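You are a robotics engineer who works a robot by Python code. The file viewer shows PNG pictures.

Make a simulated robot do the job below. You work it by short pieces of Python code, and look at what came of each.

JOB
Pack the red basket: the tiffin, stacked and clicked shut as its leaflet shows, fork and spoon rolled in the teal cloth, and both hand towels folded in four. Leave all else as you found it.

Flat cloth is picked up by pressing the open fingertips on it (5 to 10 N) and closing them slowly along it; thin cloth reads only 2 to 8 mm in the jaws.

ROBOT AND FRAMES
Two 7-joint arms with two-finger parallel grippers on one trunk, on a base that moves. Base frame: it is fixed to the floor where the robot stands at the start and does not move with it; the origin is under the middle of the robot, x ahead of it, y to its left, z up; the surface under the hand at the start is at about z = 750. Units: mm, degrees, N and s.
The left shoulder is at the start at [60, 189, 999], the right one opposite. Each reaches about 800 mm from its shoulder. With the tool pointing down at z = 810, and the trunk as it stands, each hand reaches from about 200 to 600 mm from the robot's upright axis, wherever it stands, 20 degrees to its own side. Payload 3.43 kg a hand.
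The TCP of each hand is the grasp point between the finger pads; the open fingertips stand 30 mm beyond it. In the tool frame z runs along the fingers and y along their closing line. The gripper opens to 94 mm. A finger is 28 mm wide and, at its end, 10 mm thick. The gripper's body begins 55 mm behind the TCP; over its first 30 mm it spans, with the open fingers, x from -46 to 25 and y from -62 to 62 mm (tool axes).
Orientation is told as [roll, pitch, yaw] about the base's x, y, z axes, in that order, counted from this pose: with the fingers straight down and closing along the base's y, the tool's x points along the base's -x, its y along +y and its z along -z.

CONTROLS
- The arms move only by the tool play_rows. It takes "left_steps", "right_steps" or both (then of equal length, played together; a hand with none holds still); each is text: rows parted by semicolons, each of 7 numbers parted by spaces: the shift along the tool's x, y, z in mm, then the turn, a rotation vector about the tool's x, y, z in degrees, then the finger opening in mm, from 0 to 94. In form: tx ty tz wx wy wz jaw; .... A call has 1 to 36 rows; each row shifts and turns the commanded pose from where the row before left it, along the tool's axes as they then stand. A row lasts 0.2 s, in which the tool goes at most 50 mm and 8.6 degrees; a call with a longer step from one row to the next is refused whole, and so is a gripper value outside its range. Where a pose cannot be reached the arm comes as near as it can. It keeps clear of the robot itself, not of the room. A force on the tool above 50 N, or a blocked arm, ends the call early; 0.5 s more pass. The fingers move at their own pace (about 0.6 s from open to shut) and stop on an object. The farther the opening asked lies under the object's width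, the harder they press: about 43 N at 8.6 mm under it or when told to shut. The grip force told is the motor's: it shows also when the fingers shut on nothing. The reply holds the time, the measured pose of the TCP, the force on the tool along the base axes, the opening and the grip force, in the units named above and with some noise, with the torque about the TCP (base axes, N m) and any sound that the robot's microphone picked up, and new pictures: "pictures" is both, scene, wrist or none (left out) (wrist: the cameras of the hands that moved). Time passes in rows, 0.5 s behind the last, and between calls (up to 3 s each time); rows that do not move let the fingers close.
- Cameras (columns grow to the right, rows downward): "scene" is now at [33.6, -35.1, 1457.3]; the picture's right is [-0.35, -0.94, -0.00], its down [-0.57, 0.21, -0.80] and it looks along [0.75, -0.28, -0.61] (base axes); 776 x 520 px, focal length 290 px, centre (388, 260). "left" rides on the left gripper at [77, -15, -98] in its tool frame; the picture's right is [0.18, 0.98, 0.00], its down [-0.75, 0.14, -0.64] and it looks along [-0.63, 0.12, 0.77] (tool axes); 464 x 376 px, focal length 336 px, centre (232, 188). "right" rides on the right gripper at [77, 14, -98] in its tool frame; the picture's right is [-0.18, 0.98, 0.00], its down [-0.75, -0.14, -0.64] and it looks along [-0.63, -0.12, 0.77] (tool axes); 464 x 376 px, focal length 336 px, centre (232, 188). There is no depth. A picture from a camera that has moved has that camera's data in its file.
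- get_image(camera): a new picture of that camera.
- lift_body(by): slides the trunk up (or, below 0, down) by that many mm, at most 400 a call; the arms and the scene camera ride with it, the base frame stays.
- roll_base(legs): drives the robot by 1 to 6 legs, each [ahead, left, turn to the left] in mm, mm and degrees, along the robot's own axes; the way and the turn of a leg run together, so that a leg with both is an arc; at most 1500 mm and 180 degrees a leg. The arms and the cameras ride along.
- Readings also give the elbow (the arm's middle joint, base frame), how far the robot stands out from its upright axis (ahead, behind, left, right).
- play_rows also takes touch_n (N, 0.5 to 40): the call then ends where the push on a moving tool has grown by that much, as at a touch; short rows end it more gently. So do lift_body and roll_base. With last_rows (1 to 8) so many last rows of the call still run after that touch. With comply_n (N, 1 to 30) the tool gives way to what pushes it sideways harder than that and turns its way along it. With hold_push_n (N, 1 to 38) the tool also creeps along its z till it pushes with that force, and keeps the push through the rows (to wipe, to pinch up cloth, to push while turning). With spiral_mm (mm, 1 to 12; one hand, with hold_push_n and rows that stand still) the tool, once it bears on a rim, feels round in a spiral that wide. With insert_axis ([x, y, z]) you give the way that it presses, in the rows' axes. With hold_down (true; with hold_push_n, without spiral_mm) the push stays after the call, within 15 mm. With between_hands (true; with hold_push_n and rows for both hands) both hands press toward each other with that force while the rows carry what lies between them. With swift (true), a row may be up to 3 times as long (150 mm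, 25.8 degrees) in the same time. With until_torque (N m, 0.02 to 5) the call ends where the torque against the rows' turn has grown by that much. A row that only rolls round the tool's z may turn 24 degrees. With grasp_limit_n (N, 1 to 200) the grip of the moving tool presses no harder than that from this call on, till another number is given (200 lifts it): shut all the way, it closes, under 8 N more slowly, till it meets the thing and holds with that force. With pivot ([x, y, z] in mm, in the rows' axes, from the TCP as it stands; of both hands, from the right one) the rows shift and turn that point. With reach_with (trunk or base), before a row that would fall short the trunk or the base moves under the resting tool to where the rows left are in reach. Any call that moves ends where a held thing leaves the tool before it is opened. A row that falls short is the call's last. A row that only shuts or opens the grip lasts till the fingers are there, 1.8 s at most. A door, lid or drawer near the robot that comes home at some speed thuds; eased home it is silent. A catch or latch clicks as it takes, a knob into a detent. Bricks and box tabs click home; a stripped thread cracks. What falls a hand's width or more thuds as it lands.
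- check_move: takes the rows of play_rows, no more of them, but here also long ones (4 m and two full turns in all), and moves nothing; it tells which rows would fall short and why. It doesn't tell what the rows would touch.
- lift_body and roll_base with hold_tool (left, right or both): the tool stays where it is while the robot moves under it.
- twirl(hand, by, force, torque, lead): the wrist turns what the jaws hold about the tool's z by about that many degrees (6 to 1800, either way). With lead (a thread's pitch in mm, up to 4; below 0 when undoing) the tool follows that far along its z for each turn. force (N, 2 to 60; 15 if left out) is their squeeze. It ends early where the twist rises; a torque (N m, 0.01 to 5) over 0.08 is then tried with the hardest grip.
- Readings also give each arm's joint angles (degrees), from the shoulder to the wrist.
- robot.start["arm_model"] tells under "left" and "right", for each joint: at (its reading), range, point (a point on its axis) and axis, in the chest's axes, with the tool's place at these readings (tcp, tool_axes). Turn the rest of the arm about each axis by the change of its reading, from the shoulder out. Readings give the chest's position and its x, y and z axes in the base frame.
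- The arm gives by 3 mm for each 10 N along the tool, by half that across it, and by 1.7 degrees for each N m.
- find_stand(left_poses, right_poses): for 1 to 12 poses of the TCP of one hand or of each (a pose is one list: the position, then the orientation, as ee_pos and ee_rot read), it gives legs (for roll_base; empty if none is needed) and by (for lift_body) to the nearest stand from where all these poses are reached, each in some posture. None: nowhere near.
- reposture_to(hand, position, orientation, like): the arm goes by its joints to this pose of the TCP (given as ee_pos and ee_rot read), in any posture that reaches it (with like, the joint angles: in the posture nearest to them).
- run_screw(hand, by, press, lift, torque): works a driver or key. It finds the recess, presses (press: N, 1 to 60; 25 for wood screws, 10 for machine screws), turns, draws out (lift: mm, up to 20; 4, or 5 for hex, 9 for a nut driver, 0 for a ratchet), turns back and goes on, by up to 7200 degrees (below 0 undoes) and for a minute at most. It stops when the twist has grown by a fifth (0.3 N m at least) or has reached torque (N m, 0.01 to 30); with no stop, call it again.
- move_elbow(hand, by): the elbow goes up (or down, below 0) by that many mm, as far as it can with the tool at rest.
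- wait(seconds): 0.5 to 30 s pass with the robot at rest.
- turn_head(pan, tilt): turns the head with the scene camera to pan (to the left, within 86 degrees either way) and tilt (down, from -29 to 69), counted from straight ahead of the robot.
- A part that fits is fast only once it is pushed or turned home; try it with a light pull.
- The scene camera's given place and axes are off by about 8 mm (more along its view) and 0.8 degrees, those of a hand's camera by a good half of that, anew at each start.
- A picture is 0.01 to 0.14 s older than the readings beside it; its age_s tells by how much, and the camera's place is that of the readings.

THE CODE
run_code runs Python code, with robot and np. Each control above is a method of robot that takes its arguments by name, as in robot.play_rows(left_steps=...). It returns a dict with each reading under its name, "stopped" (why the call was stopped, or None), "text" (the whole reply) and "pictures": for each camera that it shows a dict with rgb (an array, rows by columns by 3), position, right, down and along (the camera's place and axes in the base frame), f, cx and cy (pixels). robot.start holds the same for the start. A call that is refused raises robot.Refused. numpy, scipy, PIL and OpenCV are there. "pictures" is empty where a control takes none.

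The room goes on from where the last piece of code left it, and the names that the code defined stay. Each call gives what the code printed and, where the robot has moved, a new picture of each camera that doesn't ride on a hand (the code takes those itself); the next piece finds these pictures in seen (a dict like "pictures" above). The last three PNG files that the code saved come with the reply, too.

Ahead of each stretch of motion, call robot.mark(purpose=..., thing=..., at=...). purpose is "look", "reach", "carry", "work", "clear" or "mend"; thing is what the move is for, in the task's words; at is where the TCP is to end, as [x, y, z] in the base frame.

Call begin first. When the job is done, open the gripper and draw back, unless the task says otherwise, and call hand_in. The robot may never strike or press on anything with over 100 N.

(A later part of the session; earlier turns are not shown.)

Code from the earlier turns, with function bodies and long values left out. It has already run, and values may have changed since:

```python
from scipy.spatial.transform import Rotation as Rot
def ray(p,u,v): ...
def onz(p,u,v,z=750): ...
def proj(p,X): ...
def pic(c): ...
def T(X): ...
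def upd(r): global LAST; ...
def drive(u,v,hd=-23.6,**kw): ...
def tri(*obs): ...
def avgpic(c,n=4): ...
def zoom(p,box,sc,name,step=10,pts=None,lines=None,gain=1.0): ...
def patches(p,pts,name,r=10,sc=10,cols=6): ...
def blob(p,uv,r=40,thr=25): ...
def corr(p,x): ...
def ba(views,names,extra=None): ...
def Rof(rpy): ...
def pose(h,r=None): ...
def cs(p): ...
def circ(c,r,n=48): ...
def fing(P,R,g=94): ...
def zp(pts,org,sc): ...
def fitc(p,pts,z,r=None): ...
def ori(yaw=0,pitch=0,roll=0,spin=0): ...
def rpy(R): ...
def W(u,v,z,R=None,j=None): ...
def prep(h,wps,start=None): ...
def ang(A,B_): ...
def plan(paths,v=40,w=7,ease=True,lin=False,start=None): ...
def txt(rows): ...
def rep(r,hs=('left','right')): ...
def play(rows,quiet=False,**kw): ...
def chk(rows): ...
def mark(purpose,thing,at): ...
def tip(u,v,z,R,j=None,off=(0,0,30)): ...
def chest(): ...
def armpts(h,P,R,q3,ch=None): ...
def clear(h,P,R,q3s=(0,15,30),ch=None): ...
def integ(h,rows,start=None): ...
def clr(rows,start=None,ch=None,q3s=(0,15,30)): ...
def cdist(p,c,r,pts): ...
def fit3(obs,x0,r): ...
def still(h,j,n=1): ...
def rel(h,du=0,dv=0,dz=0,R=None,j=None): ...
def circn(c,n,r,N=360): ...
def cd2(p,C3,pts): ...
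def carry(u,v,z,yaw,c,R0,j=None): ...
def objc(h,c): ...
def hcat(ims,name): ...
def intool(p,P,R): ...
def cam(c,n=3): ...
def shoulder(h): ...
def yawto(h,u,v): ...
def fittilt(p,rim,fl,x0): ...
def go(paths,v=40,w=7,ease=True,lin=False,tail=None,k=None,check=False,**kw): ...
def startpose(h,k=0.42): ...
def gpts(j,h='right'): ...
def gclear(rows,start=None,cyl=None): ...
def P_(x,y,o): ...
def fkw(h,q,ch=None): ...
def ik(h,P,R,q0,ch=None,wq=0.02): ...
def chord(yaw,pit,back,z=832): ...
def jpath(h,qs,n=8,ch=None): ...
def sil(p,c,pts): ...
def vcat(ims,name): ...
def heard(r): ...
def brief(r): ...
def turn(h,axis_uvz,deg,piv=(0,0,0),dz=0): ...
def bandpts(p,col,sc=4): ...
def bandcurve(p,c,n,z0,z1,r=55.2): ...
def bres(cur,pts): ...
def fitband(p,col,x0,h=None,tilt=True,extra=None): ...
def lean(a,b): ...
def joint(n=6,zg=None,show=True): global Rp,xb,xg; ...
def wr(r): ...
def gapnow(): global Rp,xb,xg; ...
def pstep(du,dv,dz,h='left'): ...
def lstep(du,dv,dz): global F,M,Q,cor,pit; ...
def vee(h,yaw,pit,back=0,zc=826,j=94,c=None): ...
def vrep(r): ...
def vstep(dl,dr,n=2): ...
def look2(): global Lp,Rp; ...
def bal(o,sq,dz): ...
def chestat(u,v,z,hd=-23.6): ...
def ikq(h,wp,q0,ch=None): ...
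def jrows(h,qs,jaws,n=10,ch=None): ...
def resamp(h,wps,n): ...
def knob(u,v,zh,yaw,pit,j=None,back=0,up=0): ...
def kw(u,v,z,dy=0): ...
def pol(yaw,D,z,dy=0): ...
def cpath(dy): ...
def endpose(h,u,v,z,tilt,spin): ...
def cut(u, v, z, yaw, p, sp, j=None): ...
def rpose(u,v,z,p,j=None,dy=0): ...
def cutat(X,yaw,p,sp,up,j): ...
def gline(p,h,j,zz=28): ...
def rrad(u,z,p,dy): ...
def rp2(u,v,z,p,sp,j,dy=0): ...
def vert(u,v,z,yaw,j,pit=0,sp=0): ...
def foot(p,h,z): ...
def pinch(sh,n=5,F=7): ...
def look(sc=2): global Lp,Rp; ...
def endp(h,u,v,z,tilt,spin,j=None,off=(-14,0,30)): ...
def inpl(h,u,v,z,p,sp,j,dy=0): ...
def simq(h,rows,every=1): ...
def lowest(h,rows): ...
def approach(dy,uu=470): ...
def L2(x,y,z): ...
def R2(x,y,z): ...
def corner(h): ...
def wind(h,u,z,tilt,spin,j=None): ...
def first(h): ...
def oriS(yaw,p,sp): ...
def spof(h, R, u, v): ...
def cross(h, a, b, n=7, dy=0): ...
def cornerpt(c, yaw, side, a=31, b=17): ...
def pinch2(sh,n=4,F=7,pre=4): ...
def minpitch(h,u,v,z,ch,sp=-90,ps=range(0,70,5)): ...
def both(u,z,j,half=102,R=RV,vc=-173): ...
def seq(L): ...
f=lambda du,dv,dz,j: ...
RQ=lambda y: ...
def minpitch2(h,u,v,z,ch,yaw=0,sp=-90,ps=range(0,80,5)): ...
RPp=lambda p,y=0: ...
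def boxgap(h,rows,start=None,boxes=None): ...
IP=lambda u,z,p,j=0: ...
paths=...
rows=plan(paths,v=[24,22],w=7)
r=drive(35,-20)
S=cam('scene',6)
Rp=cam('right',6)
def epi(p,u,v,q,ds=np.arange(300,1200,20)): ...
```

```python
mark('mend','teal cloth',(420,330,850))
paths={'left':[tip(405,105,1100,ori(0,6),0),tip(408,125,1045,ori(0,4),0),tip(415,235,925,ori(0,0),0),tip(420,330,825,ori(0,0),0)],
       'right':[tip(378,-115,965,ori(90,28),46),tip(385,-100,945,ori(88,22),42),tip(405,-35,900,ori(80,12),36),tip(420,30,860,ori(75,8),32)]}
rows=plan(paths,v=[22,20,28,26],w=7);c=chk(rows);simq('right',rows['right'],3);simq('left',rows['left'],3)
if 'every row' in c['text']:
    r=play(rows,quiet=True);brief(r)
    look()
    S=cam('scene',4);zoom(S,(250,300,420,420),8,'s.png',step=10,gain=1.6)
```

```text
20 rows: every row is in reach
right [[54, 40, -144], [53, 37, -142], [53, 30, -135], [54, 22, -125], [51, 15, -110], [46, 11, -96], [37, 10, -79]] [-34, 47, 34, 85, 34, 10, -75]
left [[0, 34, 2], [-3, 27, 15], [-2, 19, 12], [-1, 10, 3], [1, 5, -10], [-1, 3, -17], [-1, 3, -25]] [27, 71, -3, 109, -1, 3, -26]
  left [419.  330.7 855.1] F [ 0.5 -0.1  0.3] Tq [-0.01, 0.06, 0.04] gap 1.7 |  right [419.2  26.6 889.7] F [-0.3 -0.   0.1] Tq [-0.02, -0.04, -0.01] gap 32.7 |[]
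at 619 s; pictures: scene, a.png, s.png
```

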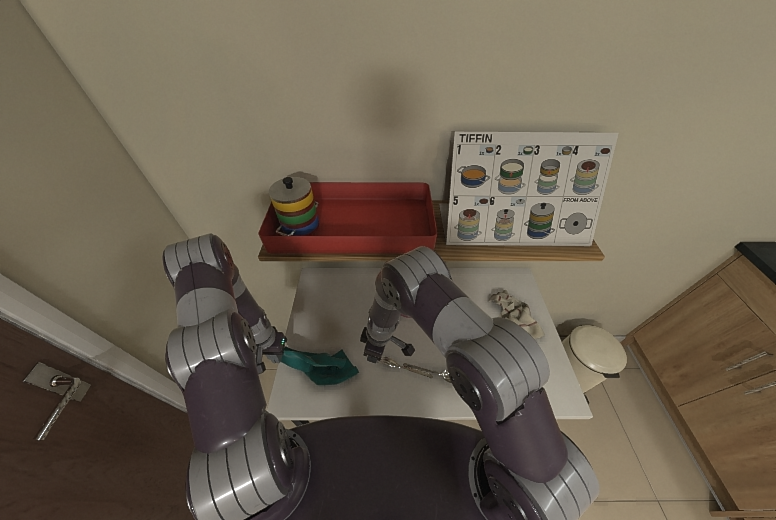

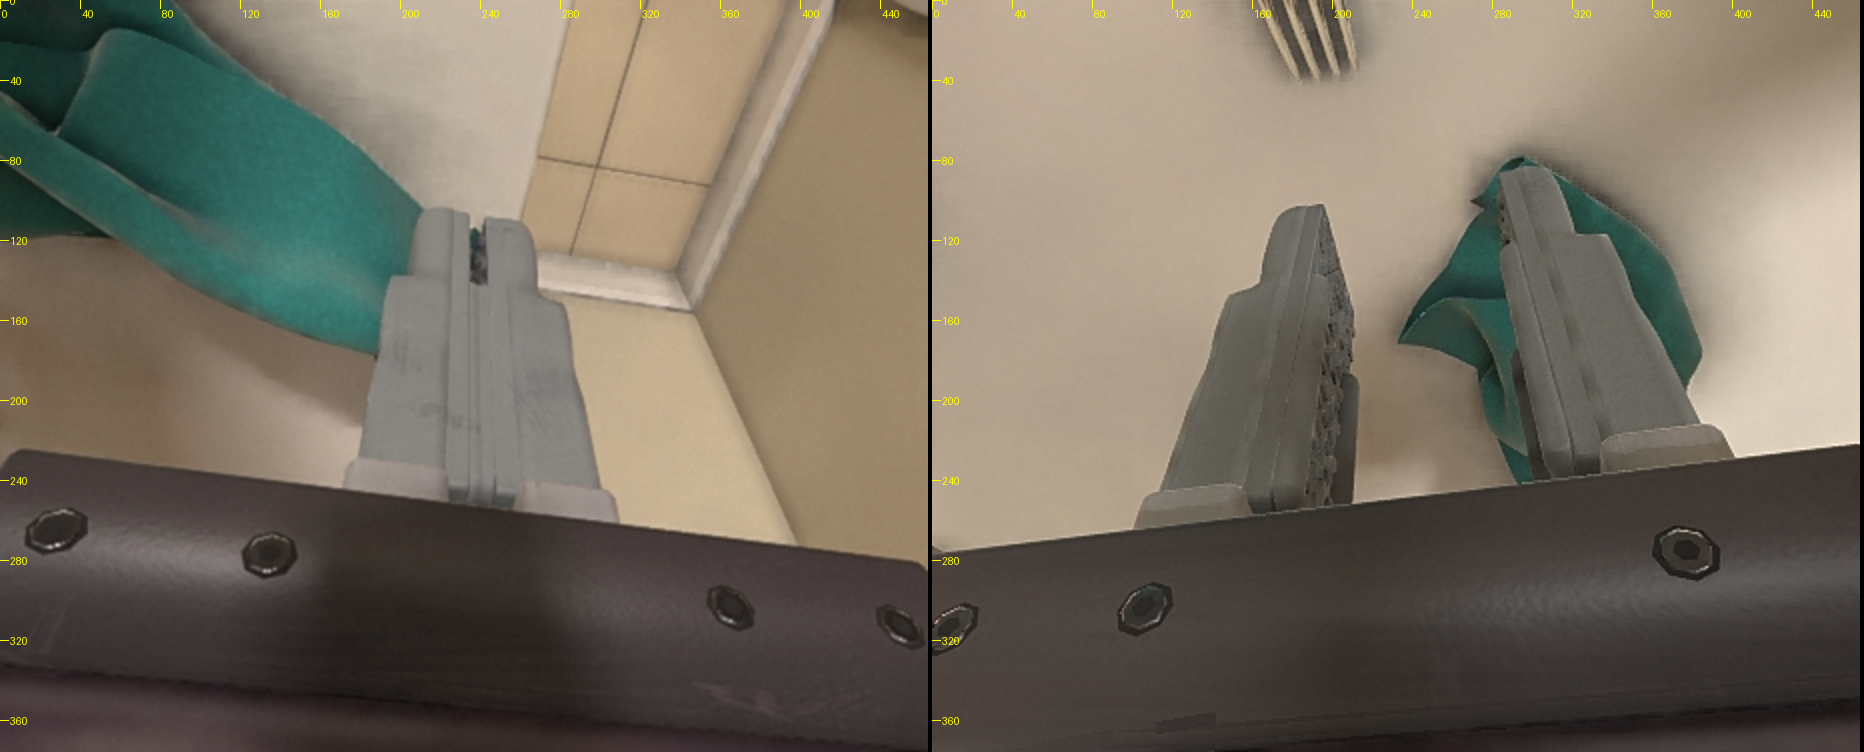

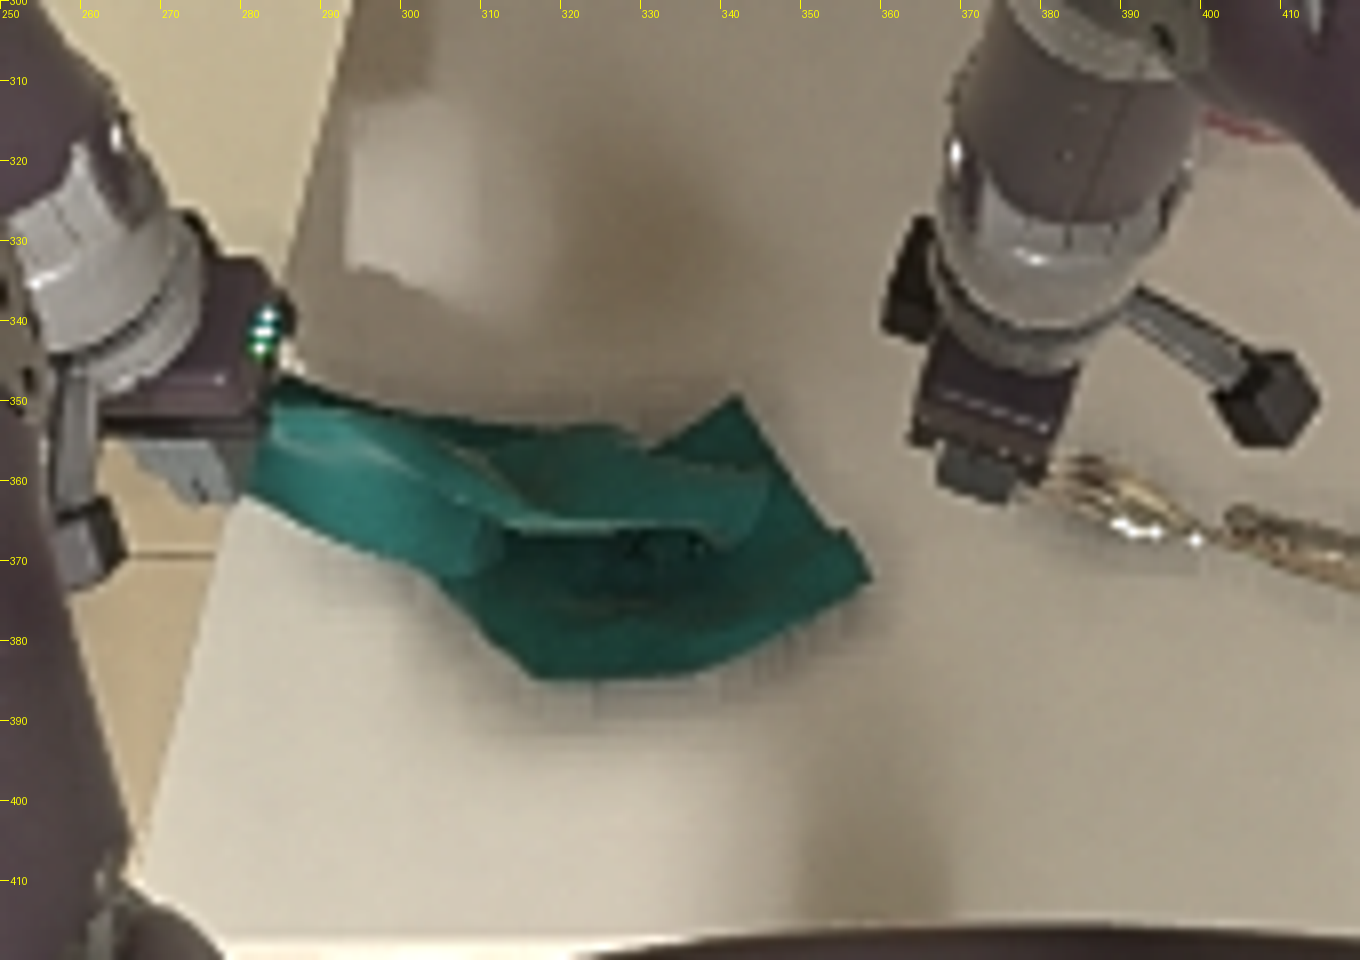

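```python
print([T(onz(S,*p,756)) for p in[(359,372),(355.5,366),(342,349.5),(337,384),(317,384.5),(341,368),(346,359),(312,366)]])
print([T(onz(Rp,*p,757)) for p in[(295,78),(270,100),(233,171),(350,130),(385,175)]])
hcat([zoom(Rp,(220,60,400,250),5,None,step=20,gain=1.8),zoom(S,(300,340,370,395),16,None,step=10,gain=2.2)],'a.png')
```

```text
[array([402.4,  79.7, 756. ]), array([421.9,  93. , 756. ]), array([477.8, 144.8, 756. ]), array([363. , 146.2, 756. ]), array([360.1, 209.3, 756. ]), array([414.1, 140. , 756. ]), array([444.8, 127.1, 756. ]), array([418.5, 236.5, 756. ])]
[array([399.4,  84.3, 757. ]), array([421.6,  93.5, 757. ]), array([478.3, 149. , 757. ]), array([373.1, 148.7, 757. ]), array([353.7, 217. , 757. ])]
at 619 s; pictures: none, as the robot has not moved
```

```python
mark('mend','teal cloth',(410,102,783))
RR=ori(84,6)
rows=plan({'right':[tip(412,90,800,RR,46),tip(410,103,770,RR,46),tip(410,103,756,RR,46)]},v=[32,24,12]);c=chk(rows)
r=play(rows,quiet=True)
r=pinch2({'right':(0,0)},n=3,pre=3,F=6);brief(r)
if r['right_finger_gap']>1:
    mark('mend','teal cloth',(400,160,1030))
    paths={'right':[tip(410,95,830,RR,0),tip(405,50,950,RR,0),tip(400,40,1000,RR,0)],'left':[tip(418,325,870,ori(0,0),0),tip(408,290,960,ori(0,0),0),tip(400,290,1003,ori(0,0),0)]}
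    r=go(paths,v=26,k=1,quiet=True,check=True);brief(r)
look()
S=cam('scene',4);zoom(S,(230,290,420,420),7,'s.png',step=10,gain=1.6)
```

```text
7 rows: every row is in reach
  left [418.9 331.  854.9] F [0.5 0.1 0.1] Tq [-0.03, 0.06, 0.04] gap 1.7 |  right [409.8 101.6 783.1] F [-0.7 -0.3  5. ] Tq [0.03, 0.01, -0.02] gap 3.3 |[] 
right clear min 145 at row 3 of 11, end 152; wrist dist max 491
left clear min 134 at row 1 of 11, end 151; wrist dist max 401
  left [ 400.9  289.5 1032.5] F [ 0.5 -0.1  0.1] Tq [-0.02, 0.07, 0.03] gap 1.7 |  right [ 399.    35.7 1030.2] F [-0.3  0.2 -0.1] Tq [-0.02, -0.03, -0.03] gap 3.3 |[]
at 628 s; pictures: scene, a.png, s.png
```

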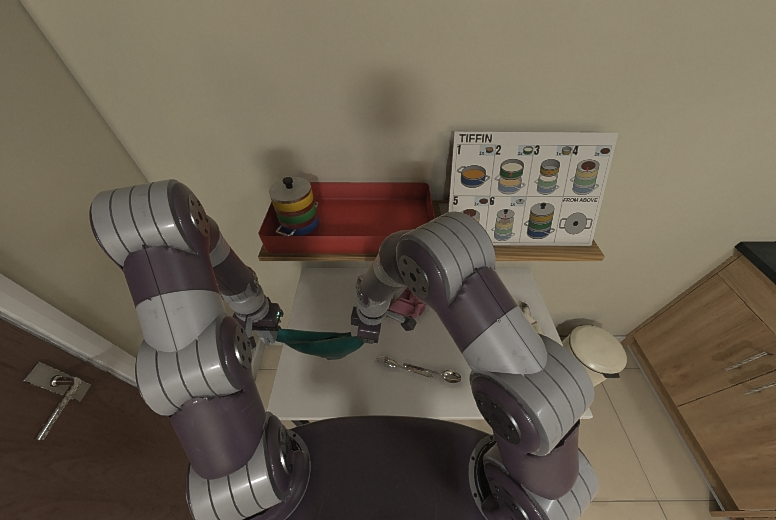

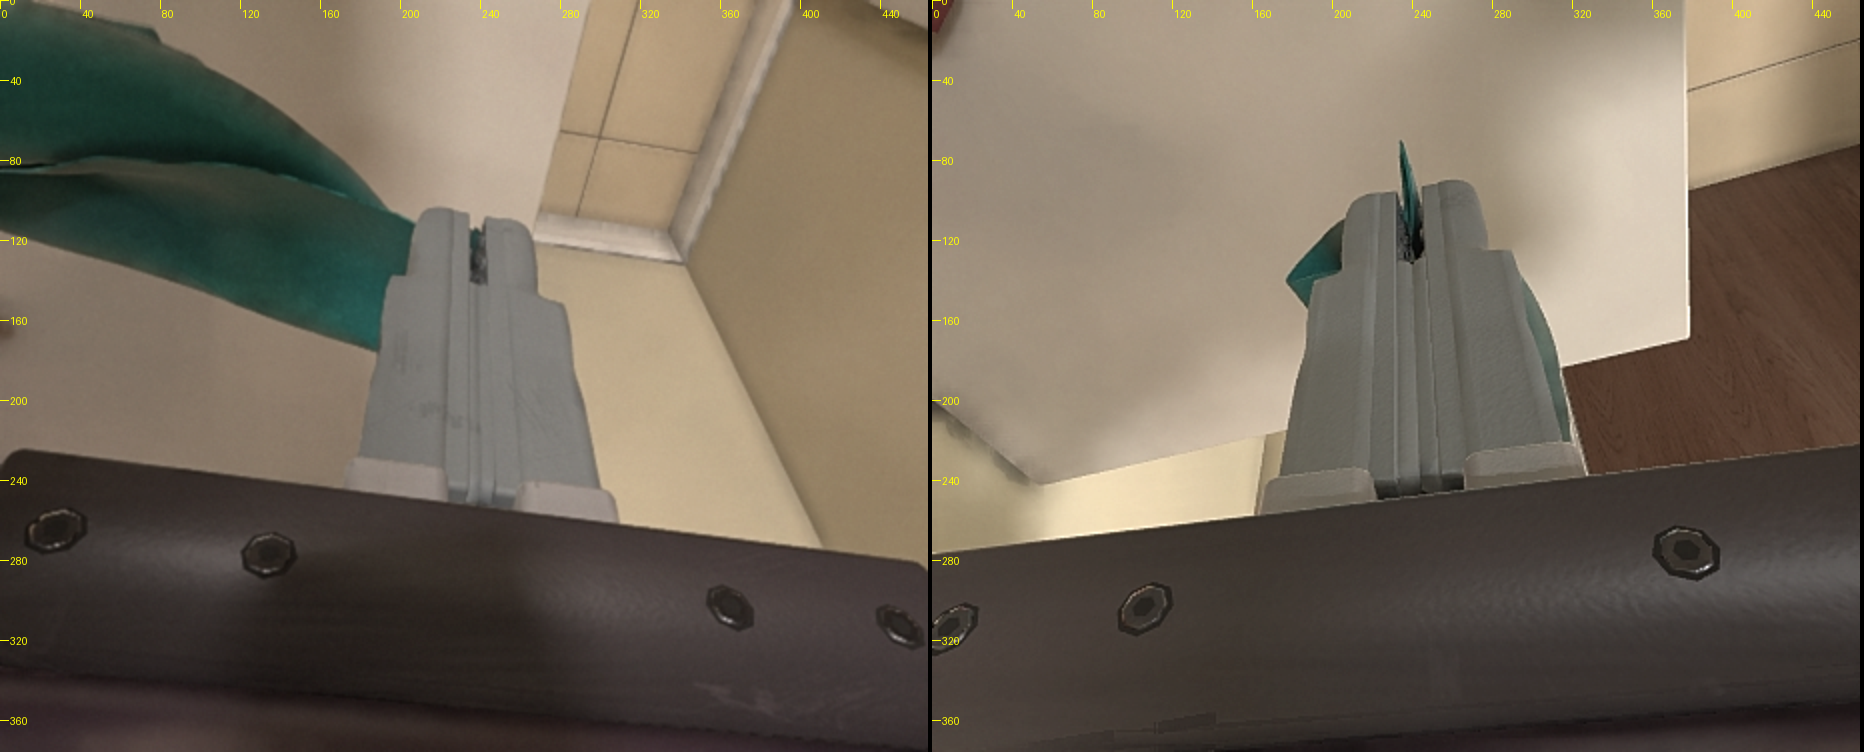

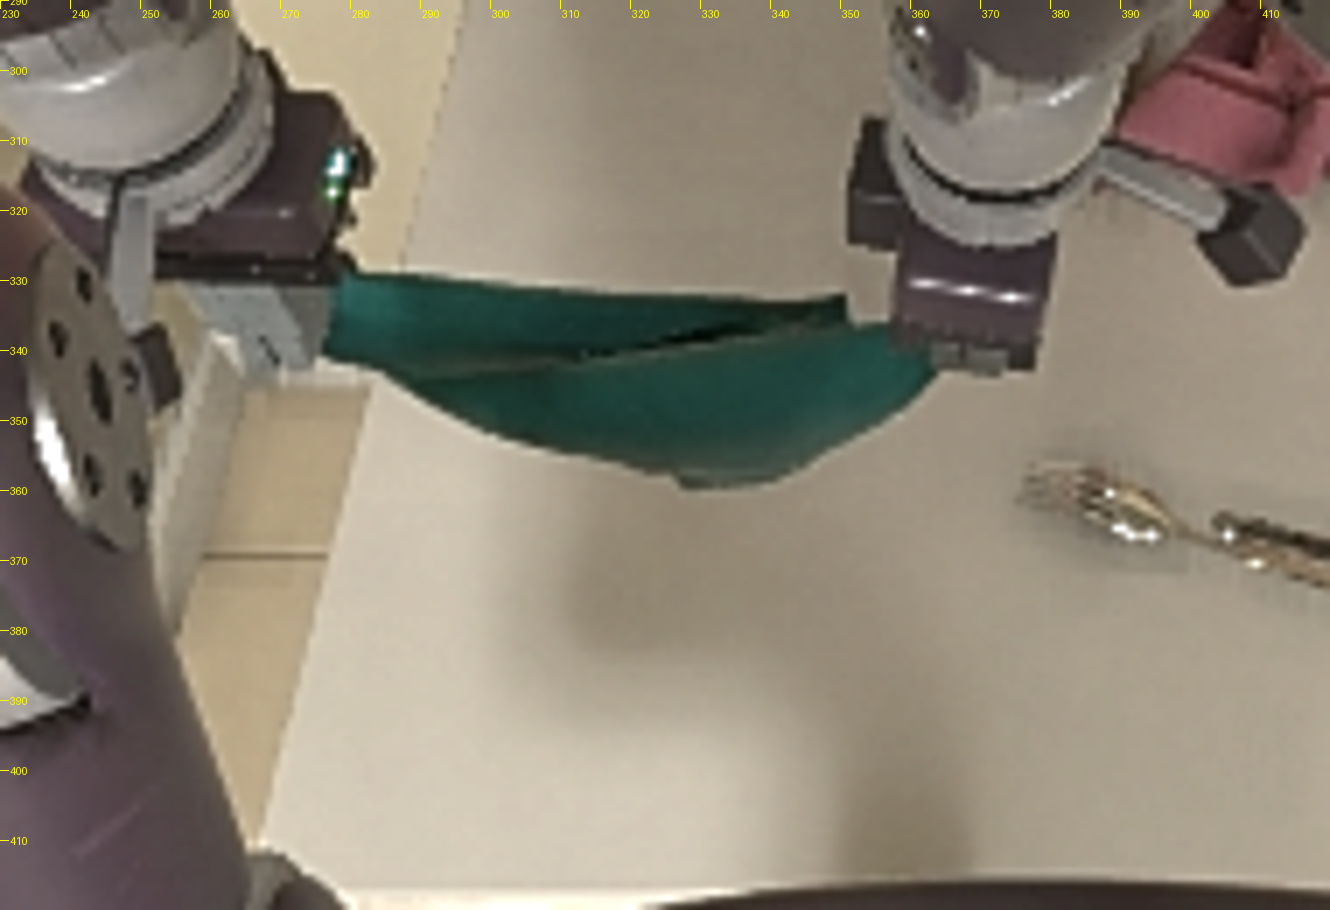

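```python
mark('mend','teal cloth',(400,170,1260))
paths={'left':[tip(400,240,1110,ori(0,4),0),tip(400,175,1225,ori(0,12),0),tip(400,170,1235,ori(0,13),0),tip(400,170,1235,ori(0,13),0)],
       'right':[tip(399,70,990,RR,0),tip(398,105,1000,RR,0),tip(396,95,1002,RR,40),tip(340,-40,1040,ori(75,22),50)]}
rows=plan(paths,v=[28,28,5,30]);c=chk(rows);simq('right',rows['right'],2)
if 'every row' in c['text']:
    r=play(rows,quiet=True);brief(r)
    robot.wait(seconds=1.5)
    look()
    S=cam('scene',5);zoom(S,(250,240,400,370),9,'s.png',step=10,gain=1.8)
```

```text
18 rows: every row is in reach
right [[11, 23, -57], [11, 23, -55], [10, 24, -53], [9, 26, -50], [8, 28, -47], [8, 28, -47], [14, 23, -54], [36, 17, -77], [55, 19, -102]] [-21, -18, 62, 110, 57, 21, -107]
  left [ 392.7  170.4 1264.7] F [ 0.3 -0.3 -0.1] Tq [0.01, 0.07, 0.05] gap 1.7 |  right [ 338.2  -50.9 1067.6] F [-0.1  0.1  0.1] Tq [-0.01, -0.02, -0.02] gap 50.5 |[]
at 635 s; pictures: scene, a.png, s.png
```

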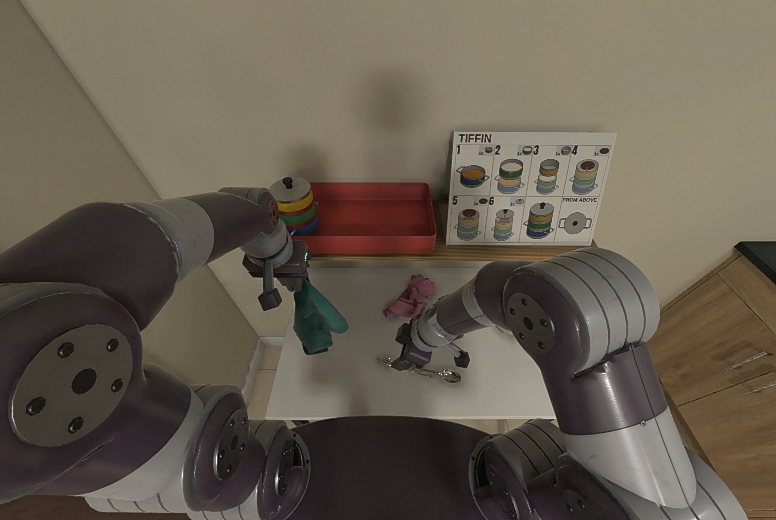

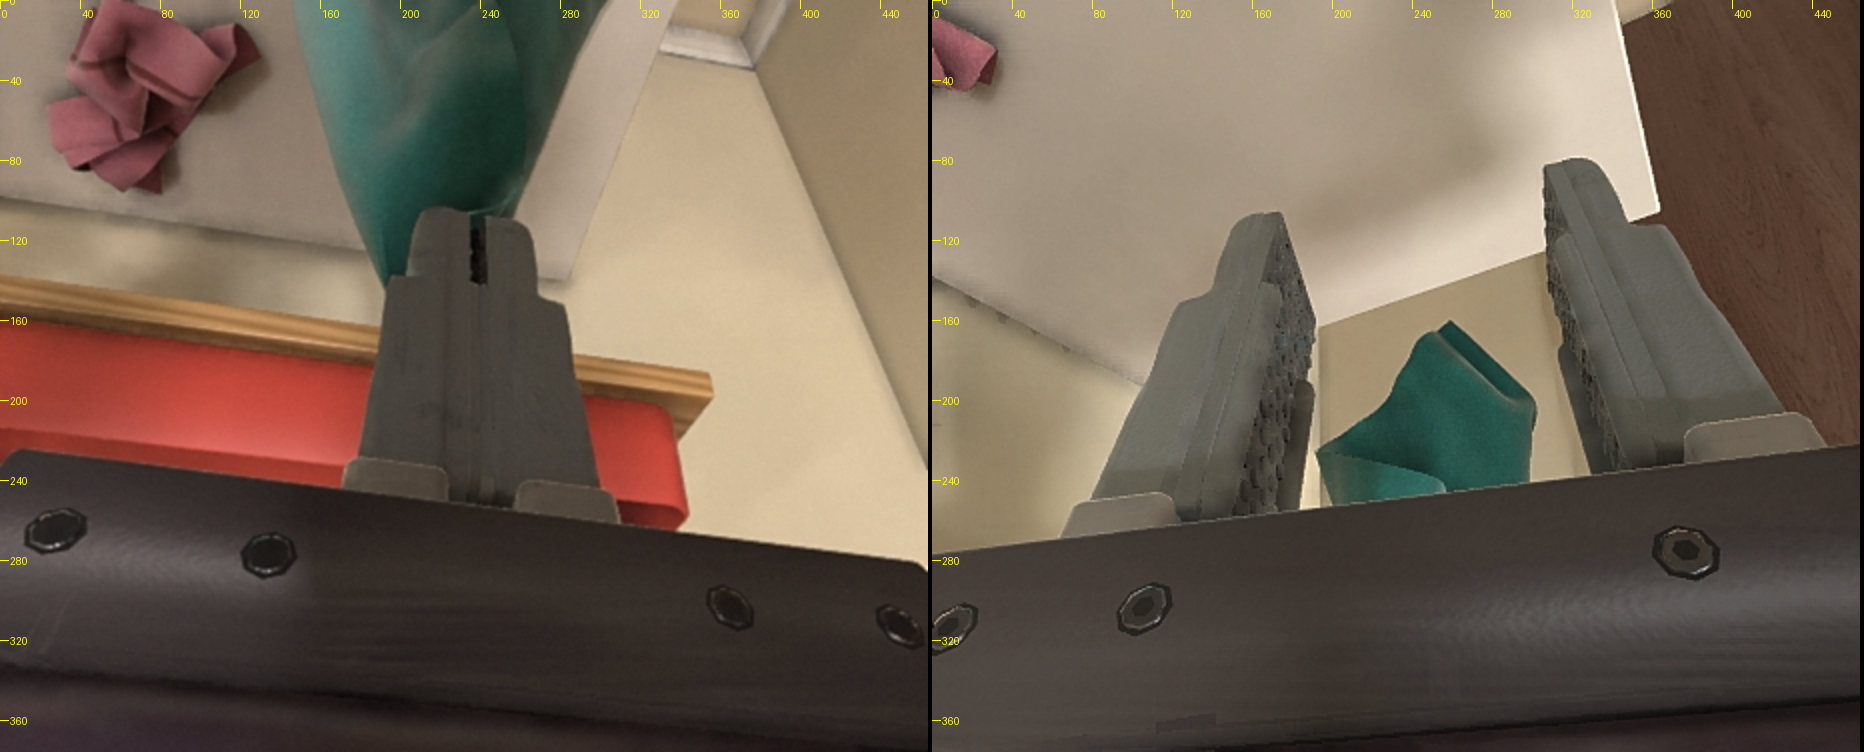

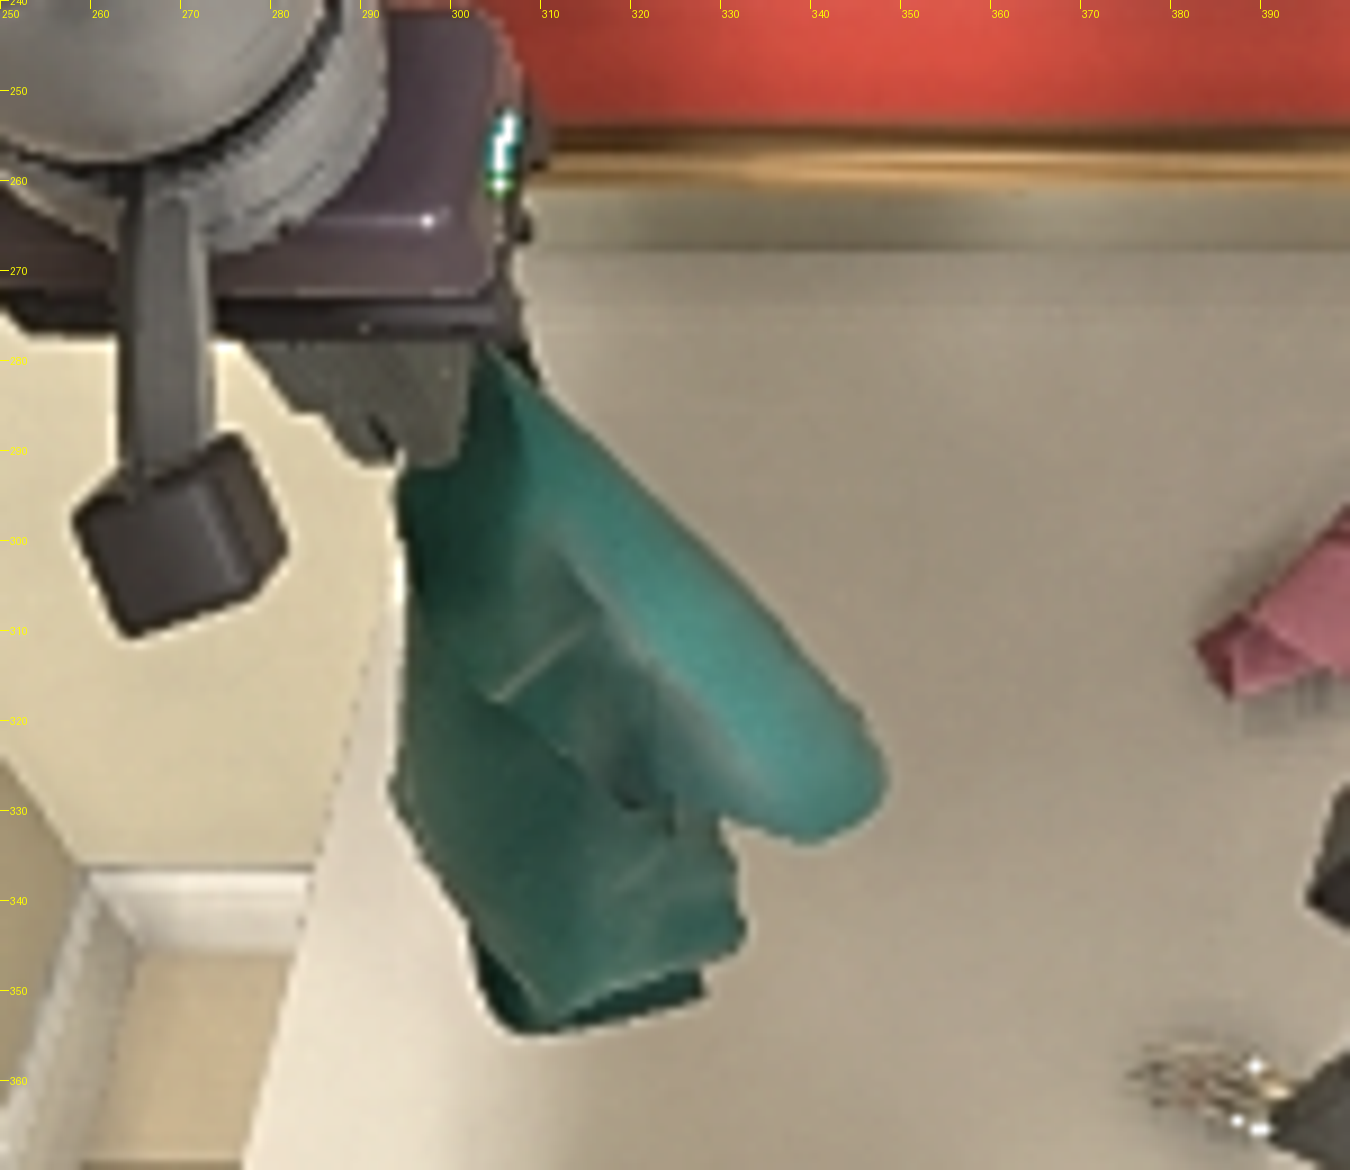

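```python
A=pose('left')[0]+pose('left')[1][:,2]*30
def tr(a,b,p=None,q=None):
    X,e=tri((p or S,*a),(q or Rp,*b));print(a,b,T(X),e,'dist',round(np.linalg.norm(X-A)));return T(X)
for a in[(348,326),(345,331),(340,333.5),(335,332.5),(330,331),(324,331),(319,329)]:
    o,d=ray(S,*a);print(a,[np.round(proj(Rp,o+d*(z-o[2])/d[2])).astype(int).tolist()+[T(o+d*(z-o[2])/d[2]).round().astype(int).tolist()] for z in(990,1010,1030)])
tr((348,324),(192,227));tr((328,350),(259,160))
zoom(Rp,(180,150,320,260),8,'a.png',step=10,gain=2.0)
zoom(S,(305,300,355,345),22,'s.png',step=5,gain=2.3)
```

```text
(348, 326) [[197, 198, [440, 96, 990]], [207, 214, [430, 93, 1010]], [217, 232, [419, 90, 1030]]]
(345, 331) [[215, 197, [425, 103, 990]], [225, 213, [415, 99, 1010]], [236, 231, [404, 96, 1030]]]
(340, 333.5) [[229, 200, [418, 115, 990]], [239, 216, [407, 112, 1010]], [250, 234, [397, 108, 1030]]]
(335, 332.5) [[233, 206, [420, 129, 990]], [242, 222, [410, 125, 1010]], [253, 239, [400, 121, 1030]]]
(330, 331) [[235, 212, [424, 143, 990]], [244, 227, [414, 139, 1010]], [254, 244, [403, 134, 1030]]]
(324, 331) [[241, 218, [424, 160, 990]], [250, 232, [414, 155, 1010]], [260, 248, [403, 150, 1030]]]
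(319, 329) [[242, 223, [430, 174, 990]], [251, 237, [419, 169, 1010]], [260, 253, [408, 163, 1030]]]
(348, 324) (192, 227) [ 437.4   91.1 1017.8] [5.7, 5.7] dist 235
(328, 350) (259, 160) [395.9 153.2 931.3] [0.5, 0.5] dist 305
at 635 s; pictures: a.png, s.png
```

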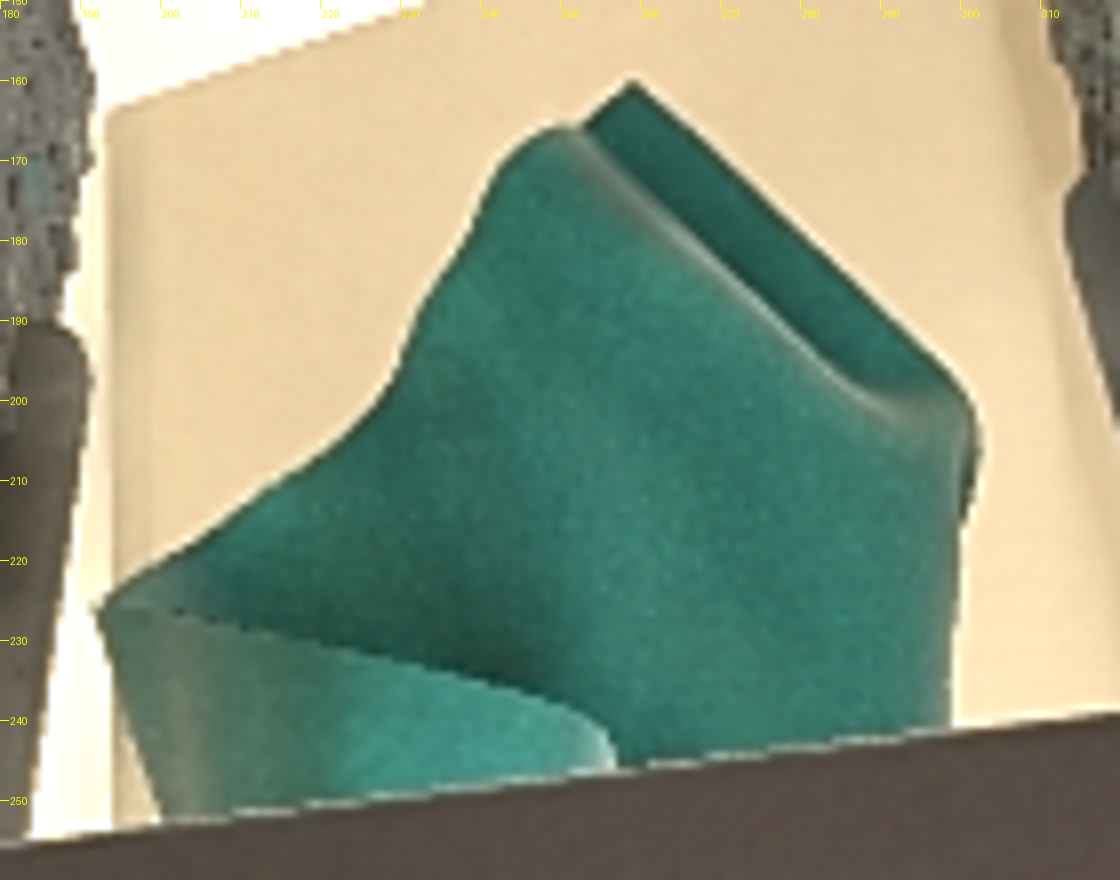

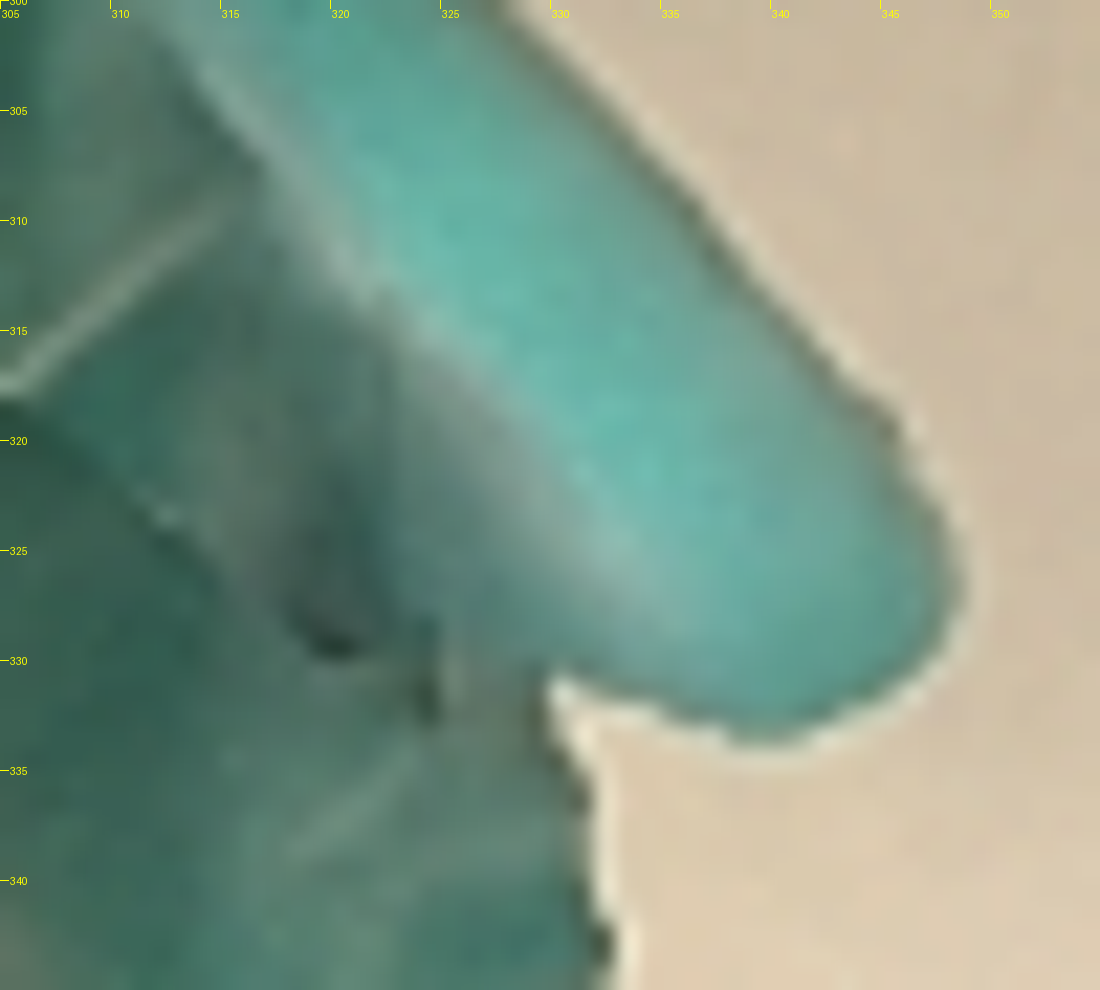

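```python
mark('mend','teal cloth',(340,10,1080))
Ry=lambda a:Rot.from_euler('z',a,degrees=True).as_matrix()
RLn=ori(0,13)@Ry(-65)
paths={'left':[tip(400,170,1235,RLn,0)],'right':[tip(335,10,1075,ori(68,42),50)]}
rows=plan(paths,v=20,w=7.5);c=chk(rows);simq('right',rows['right'],2);simq('left',rows['left'],3)
if 'every row' in c['text']:
    r=play(rows,quiet=True);brief(r)
    robot.wait(seconds=1.5)
    look()
    S=cam('scene',5);zoom(S,(250,240,400,370),9,'s.png',step=10,gain=1.8)
```

```text
10 rows: every row is in reach
right [[64, 20, -114], [76, 22, -123], [90, 24, -136], [103, 27, -147], [113, 31, -155]] [-23, -18, 58, 122, 115, 32, -156]
left [[0, 47, 3], [0, 47, 25], [0, 47, 47], [0, 47, 65]] [1, 0, -14, 133, 0, 47, 65]
  left [ 393.5  170.2 1264.4] F [ 0.5 -0.4  0. ] Tq [0.04, 0.08, 0.0] gap 1.7 |  right [ 327.7   -8.4 1097.2] F [0.  0.2 0. ] Tq [-0.03, -0.0, -0.01] gap 50.5 |[]
at 640 s; pictures: scene, a.png, s.png
```

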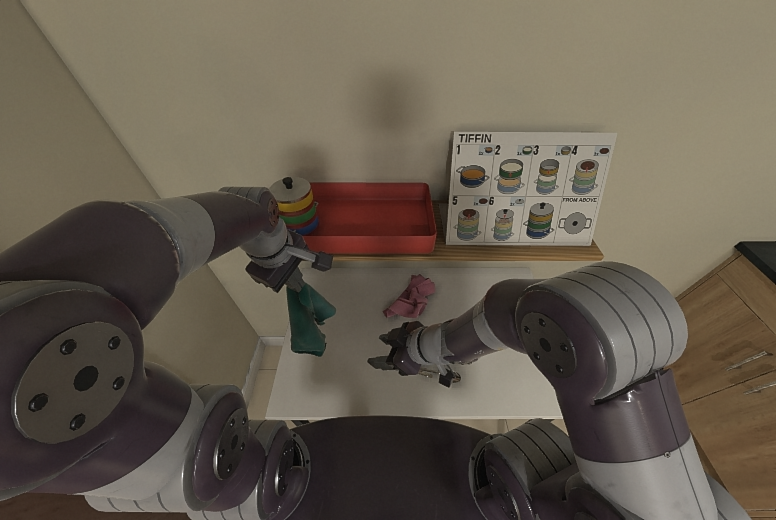

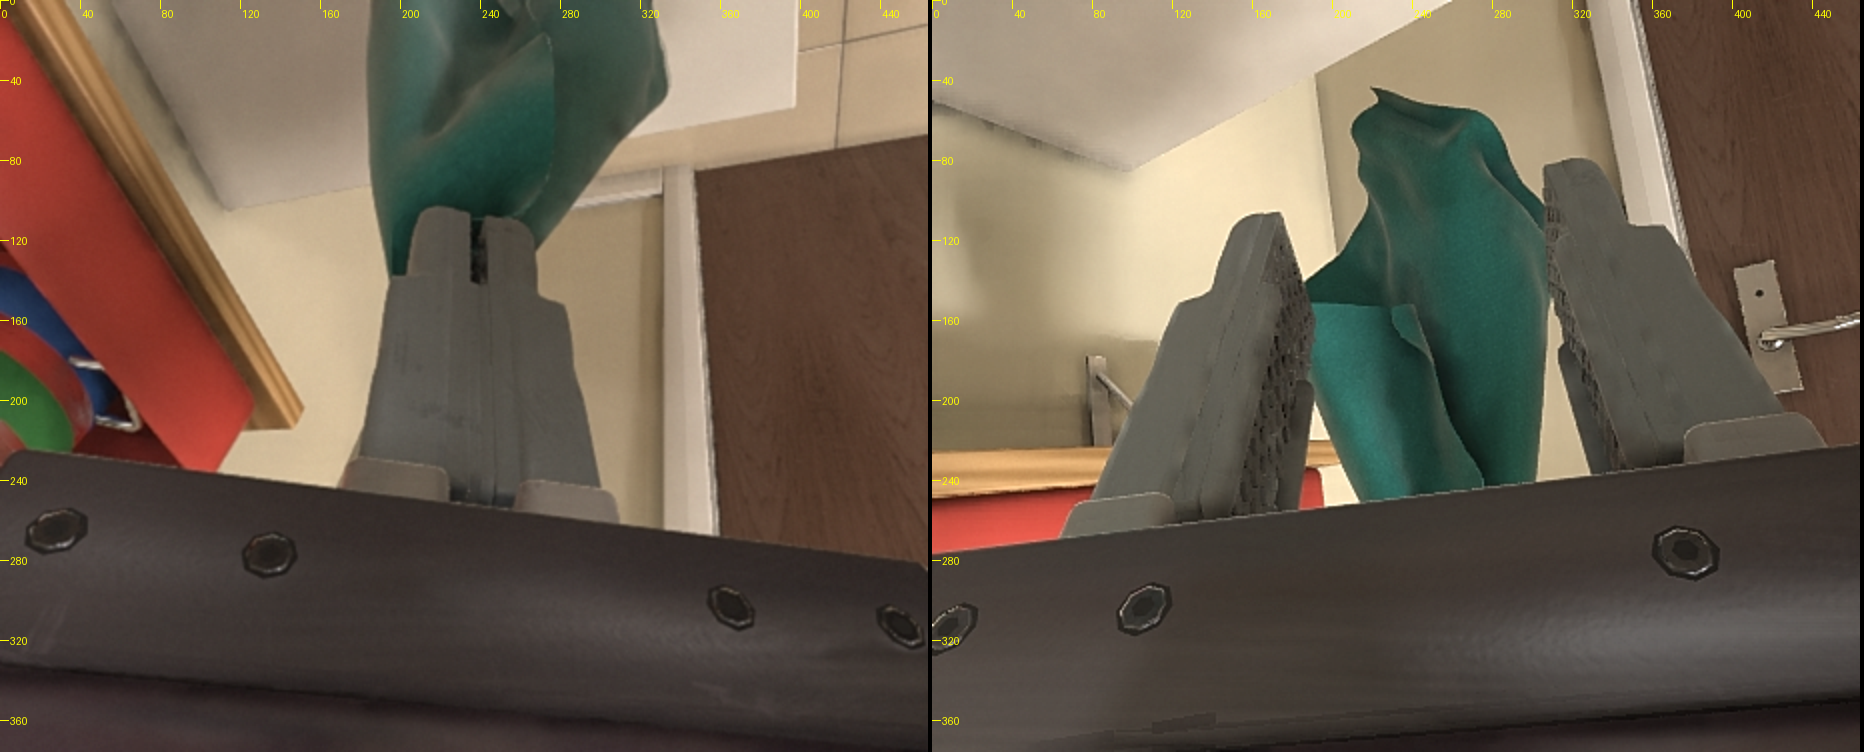

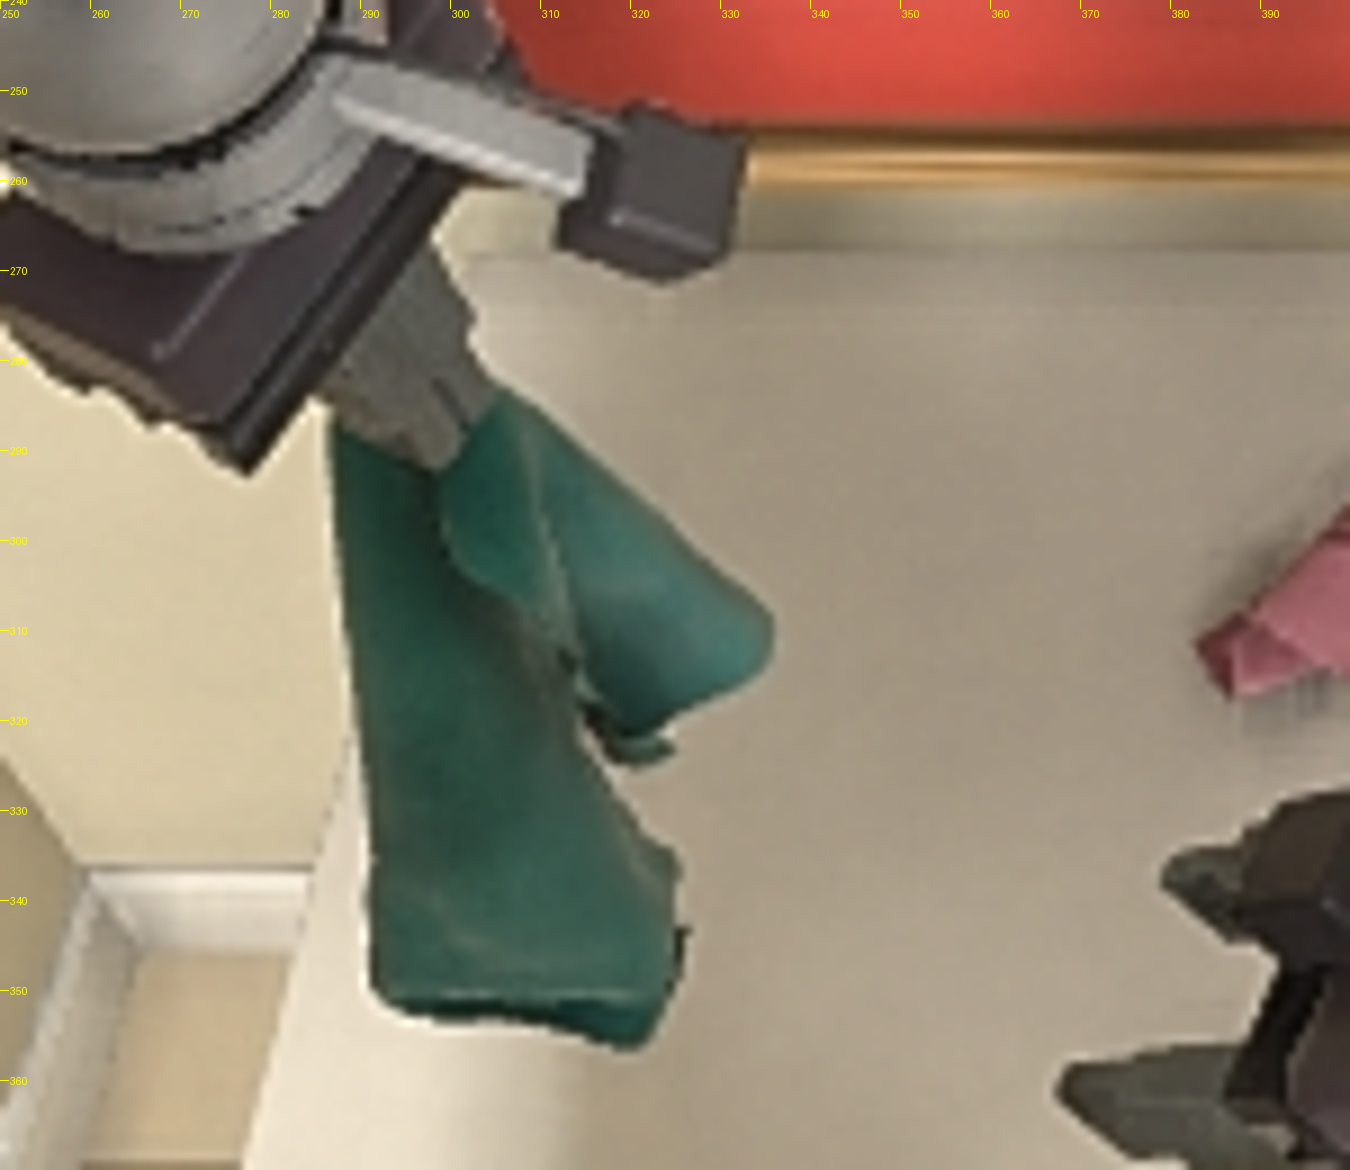

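```python
import inspect
S=cam('scene',4); look()
zoom(S,(0,0,776,520),1.8,'b.png',step=40,gain=1.2)
zoom(S,(270,220,390,380),6,'c.png',step=10,gain=1.5)
```

```text
at 640 s; pictures: a.png, b.png, c.png
```

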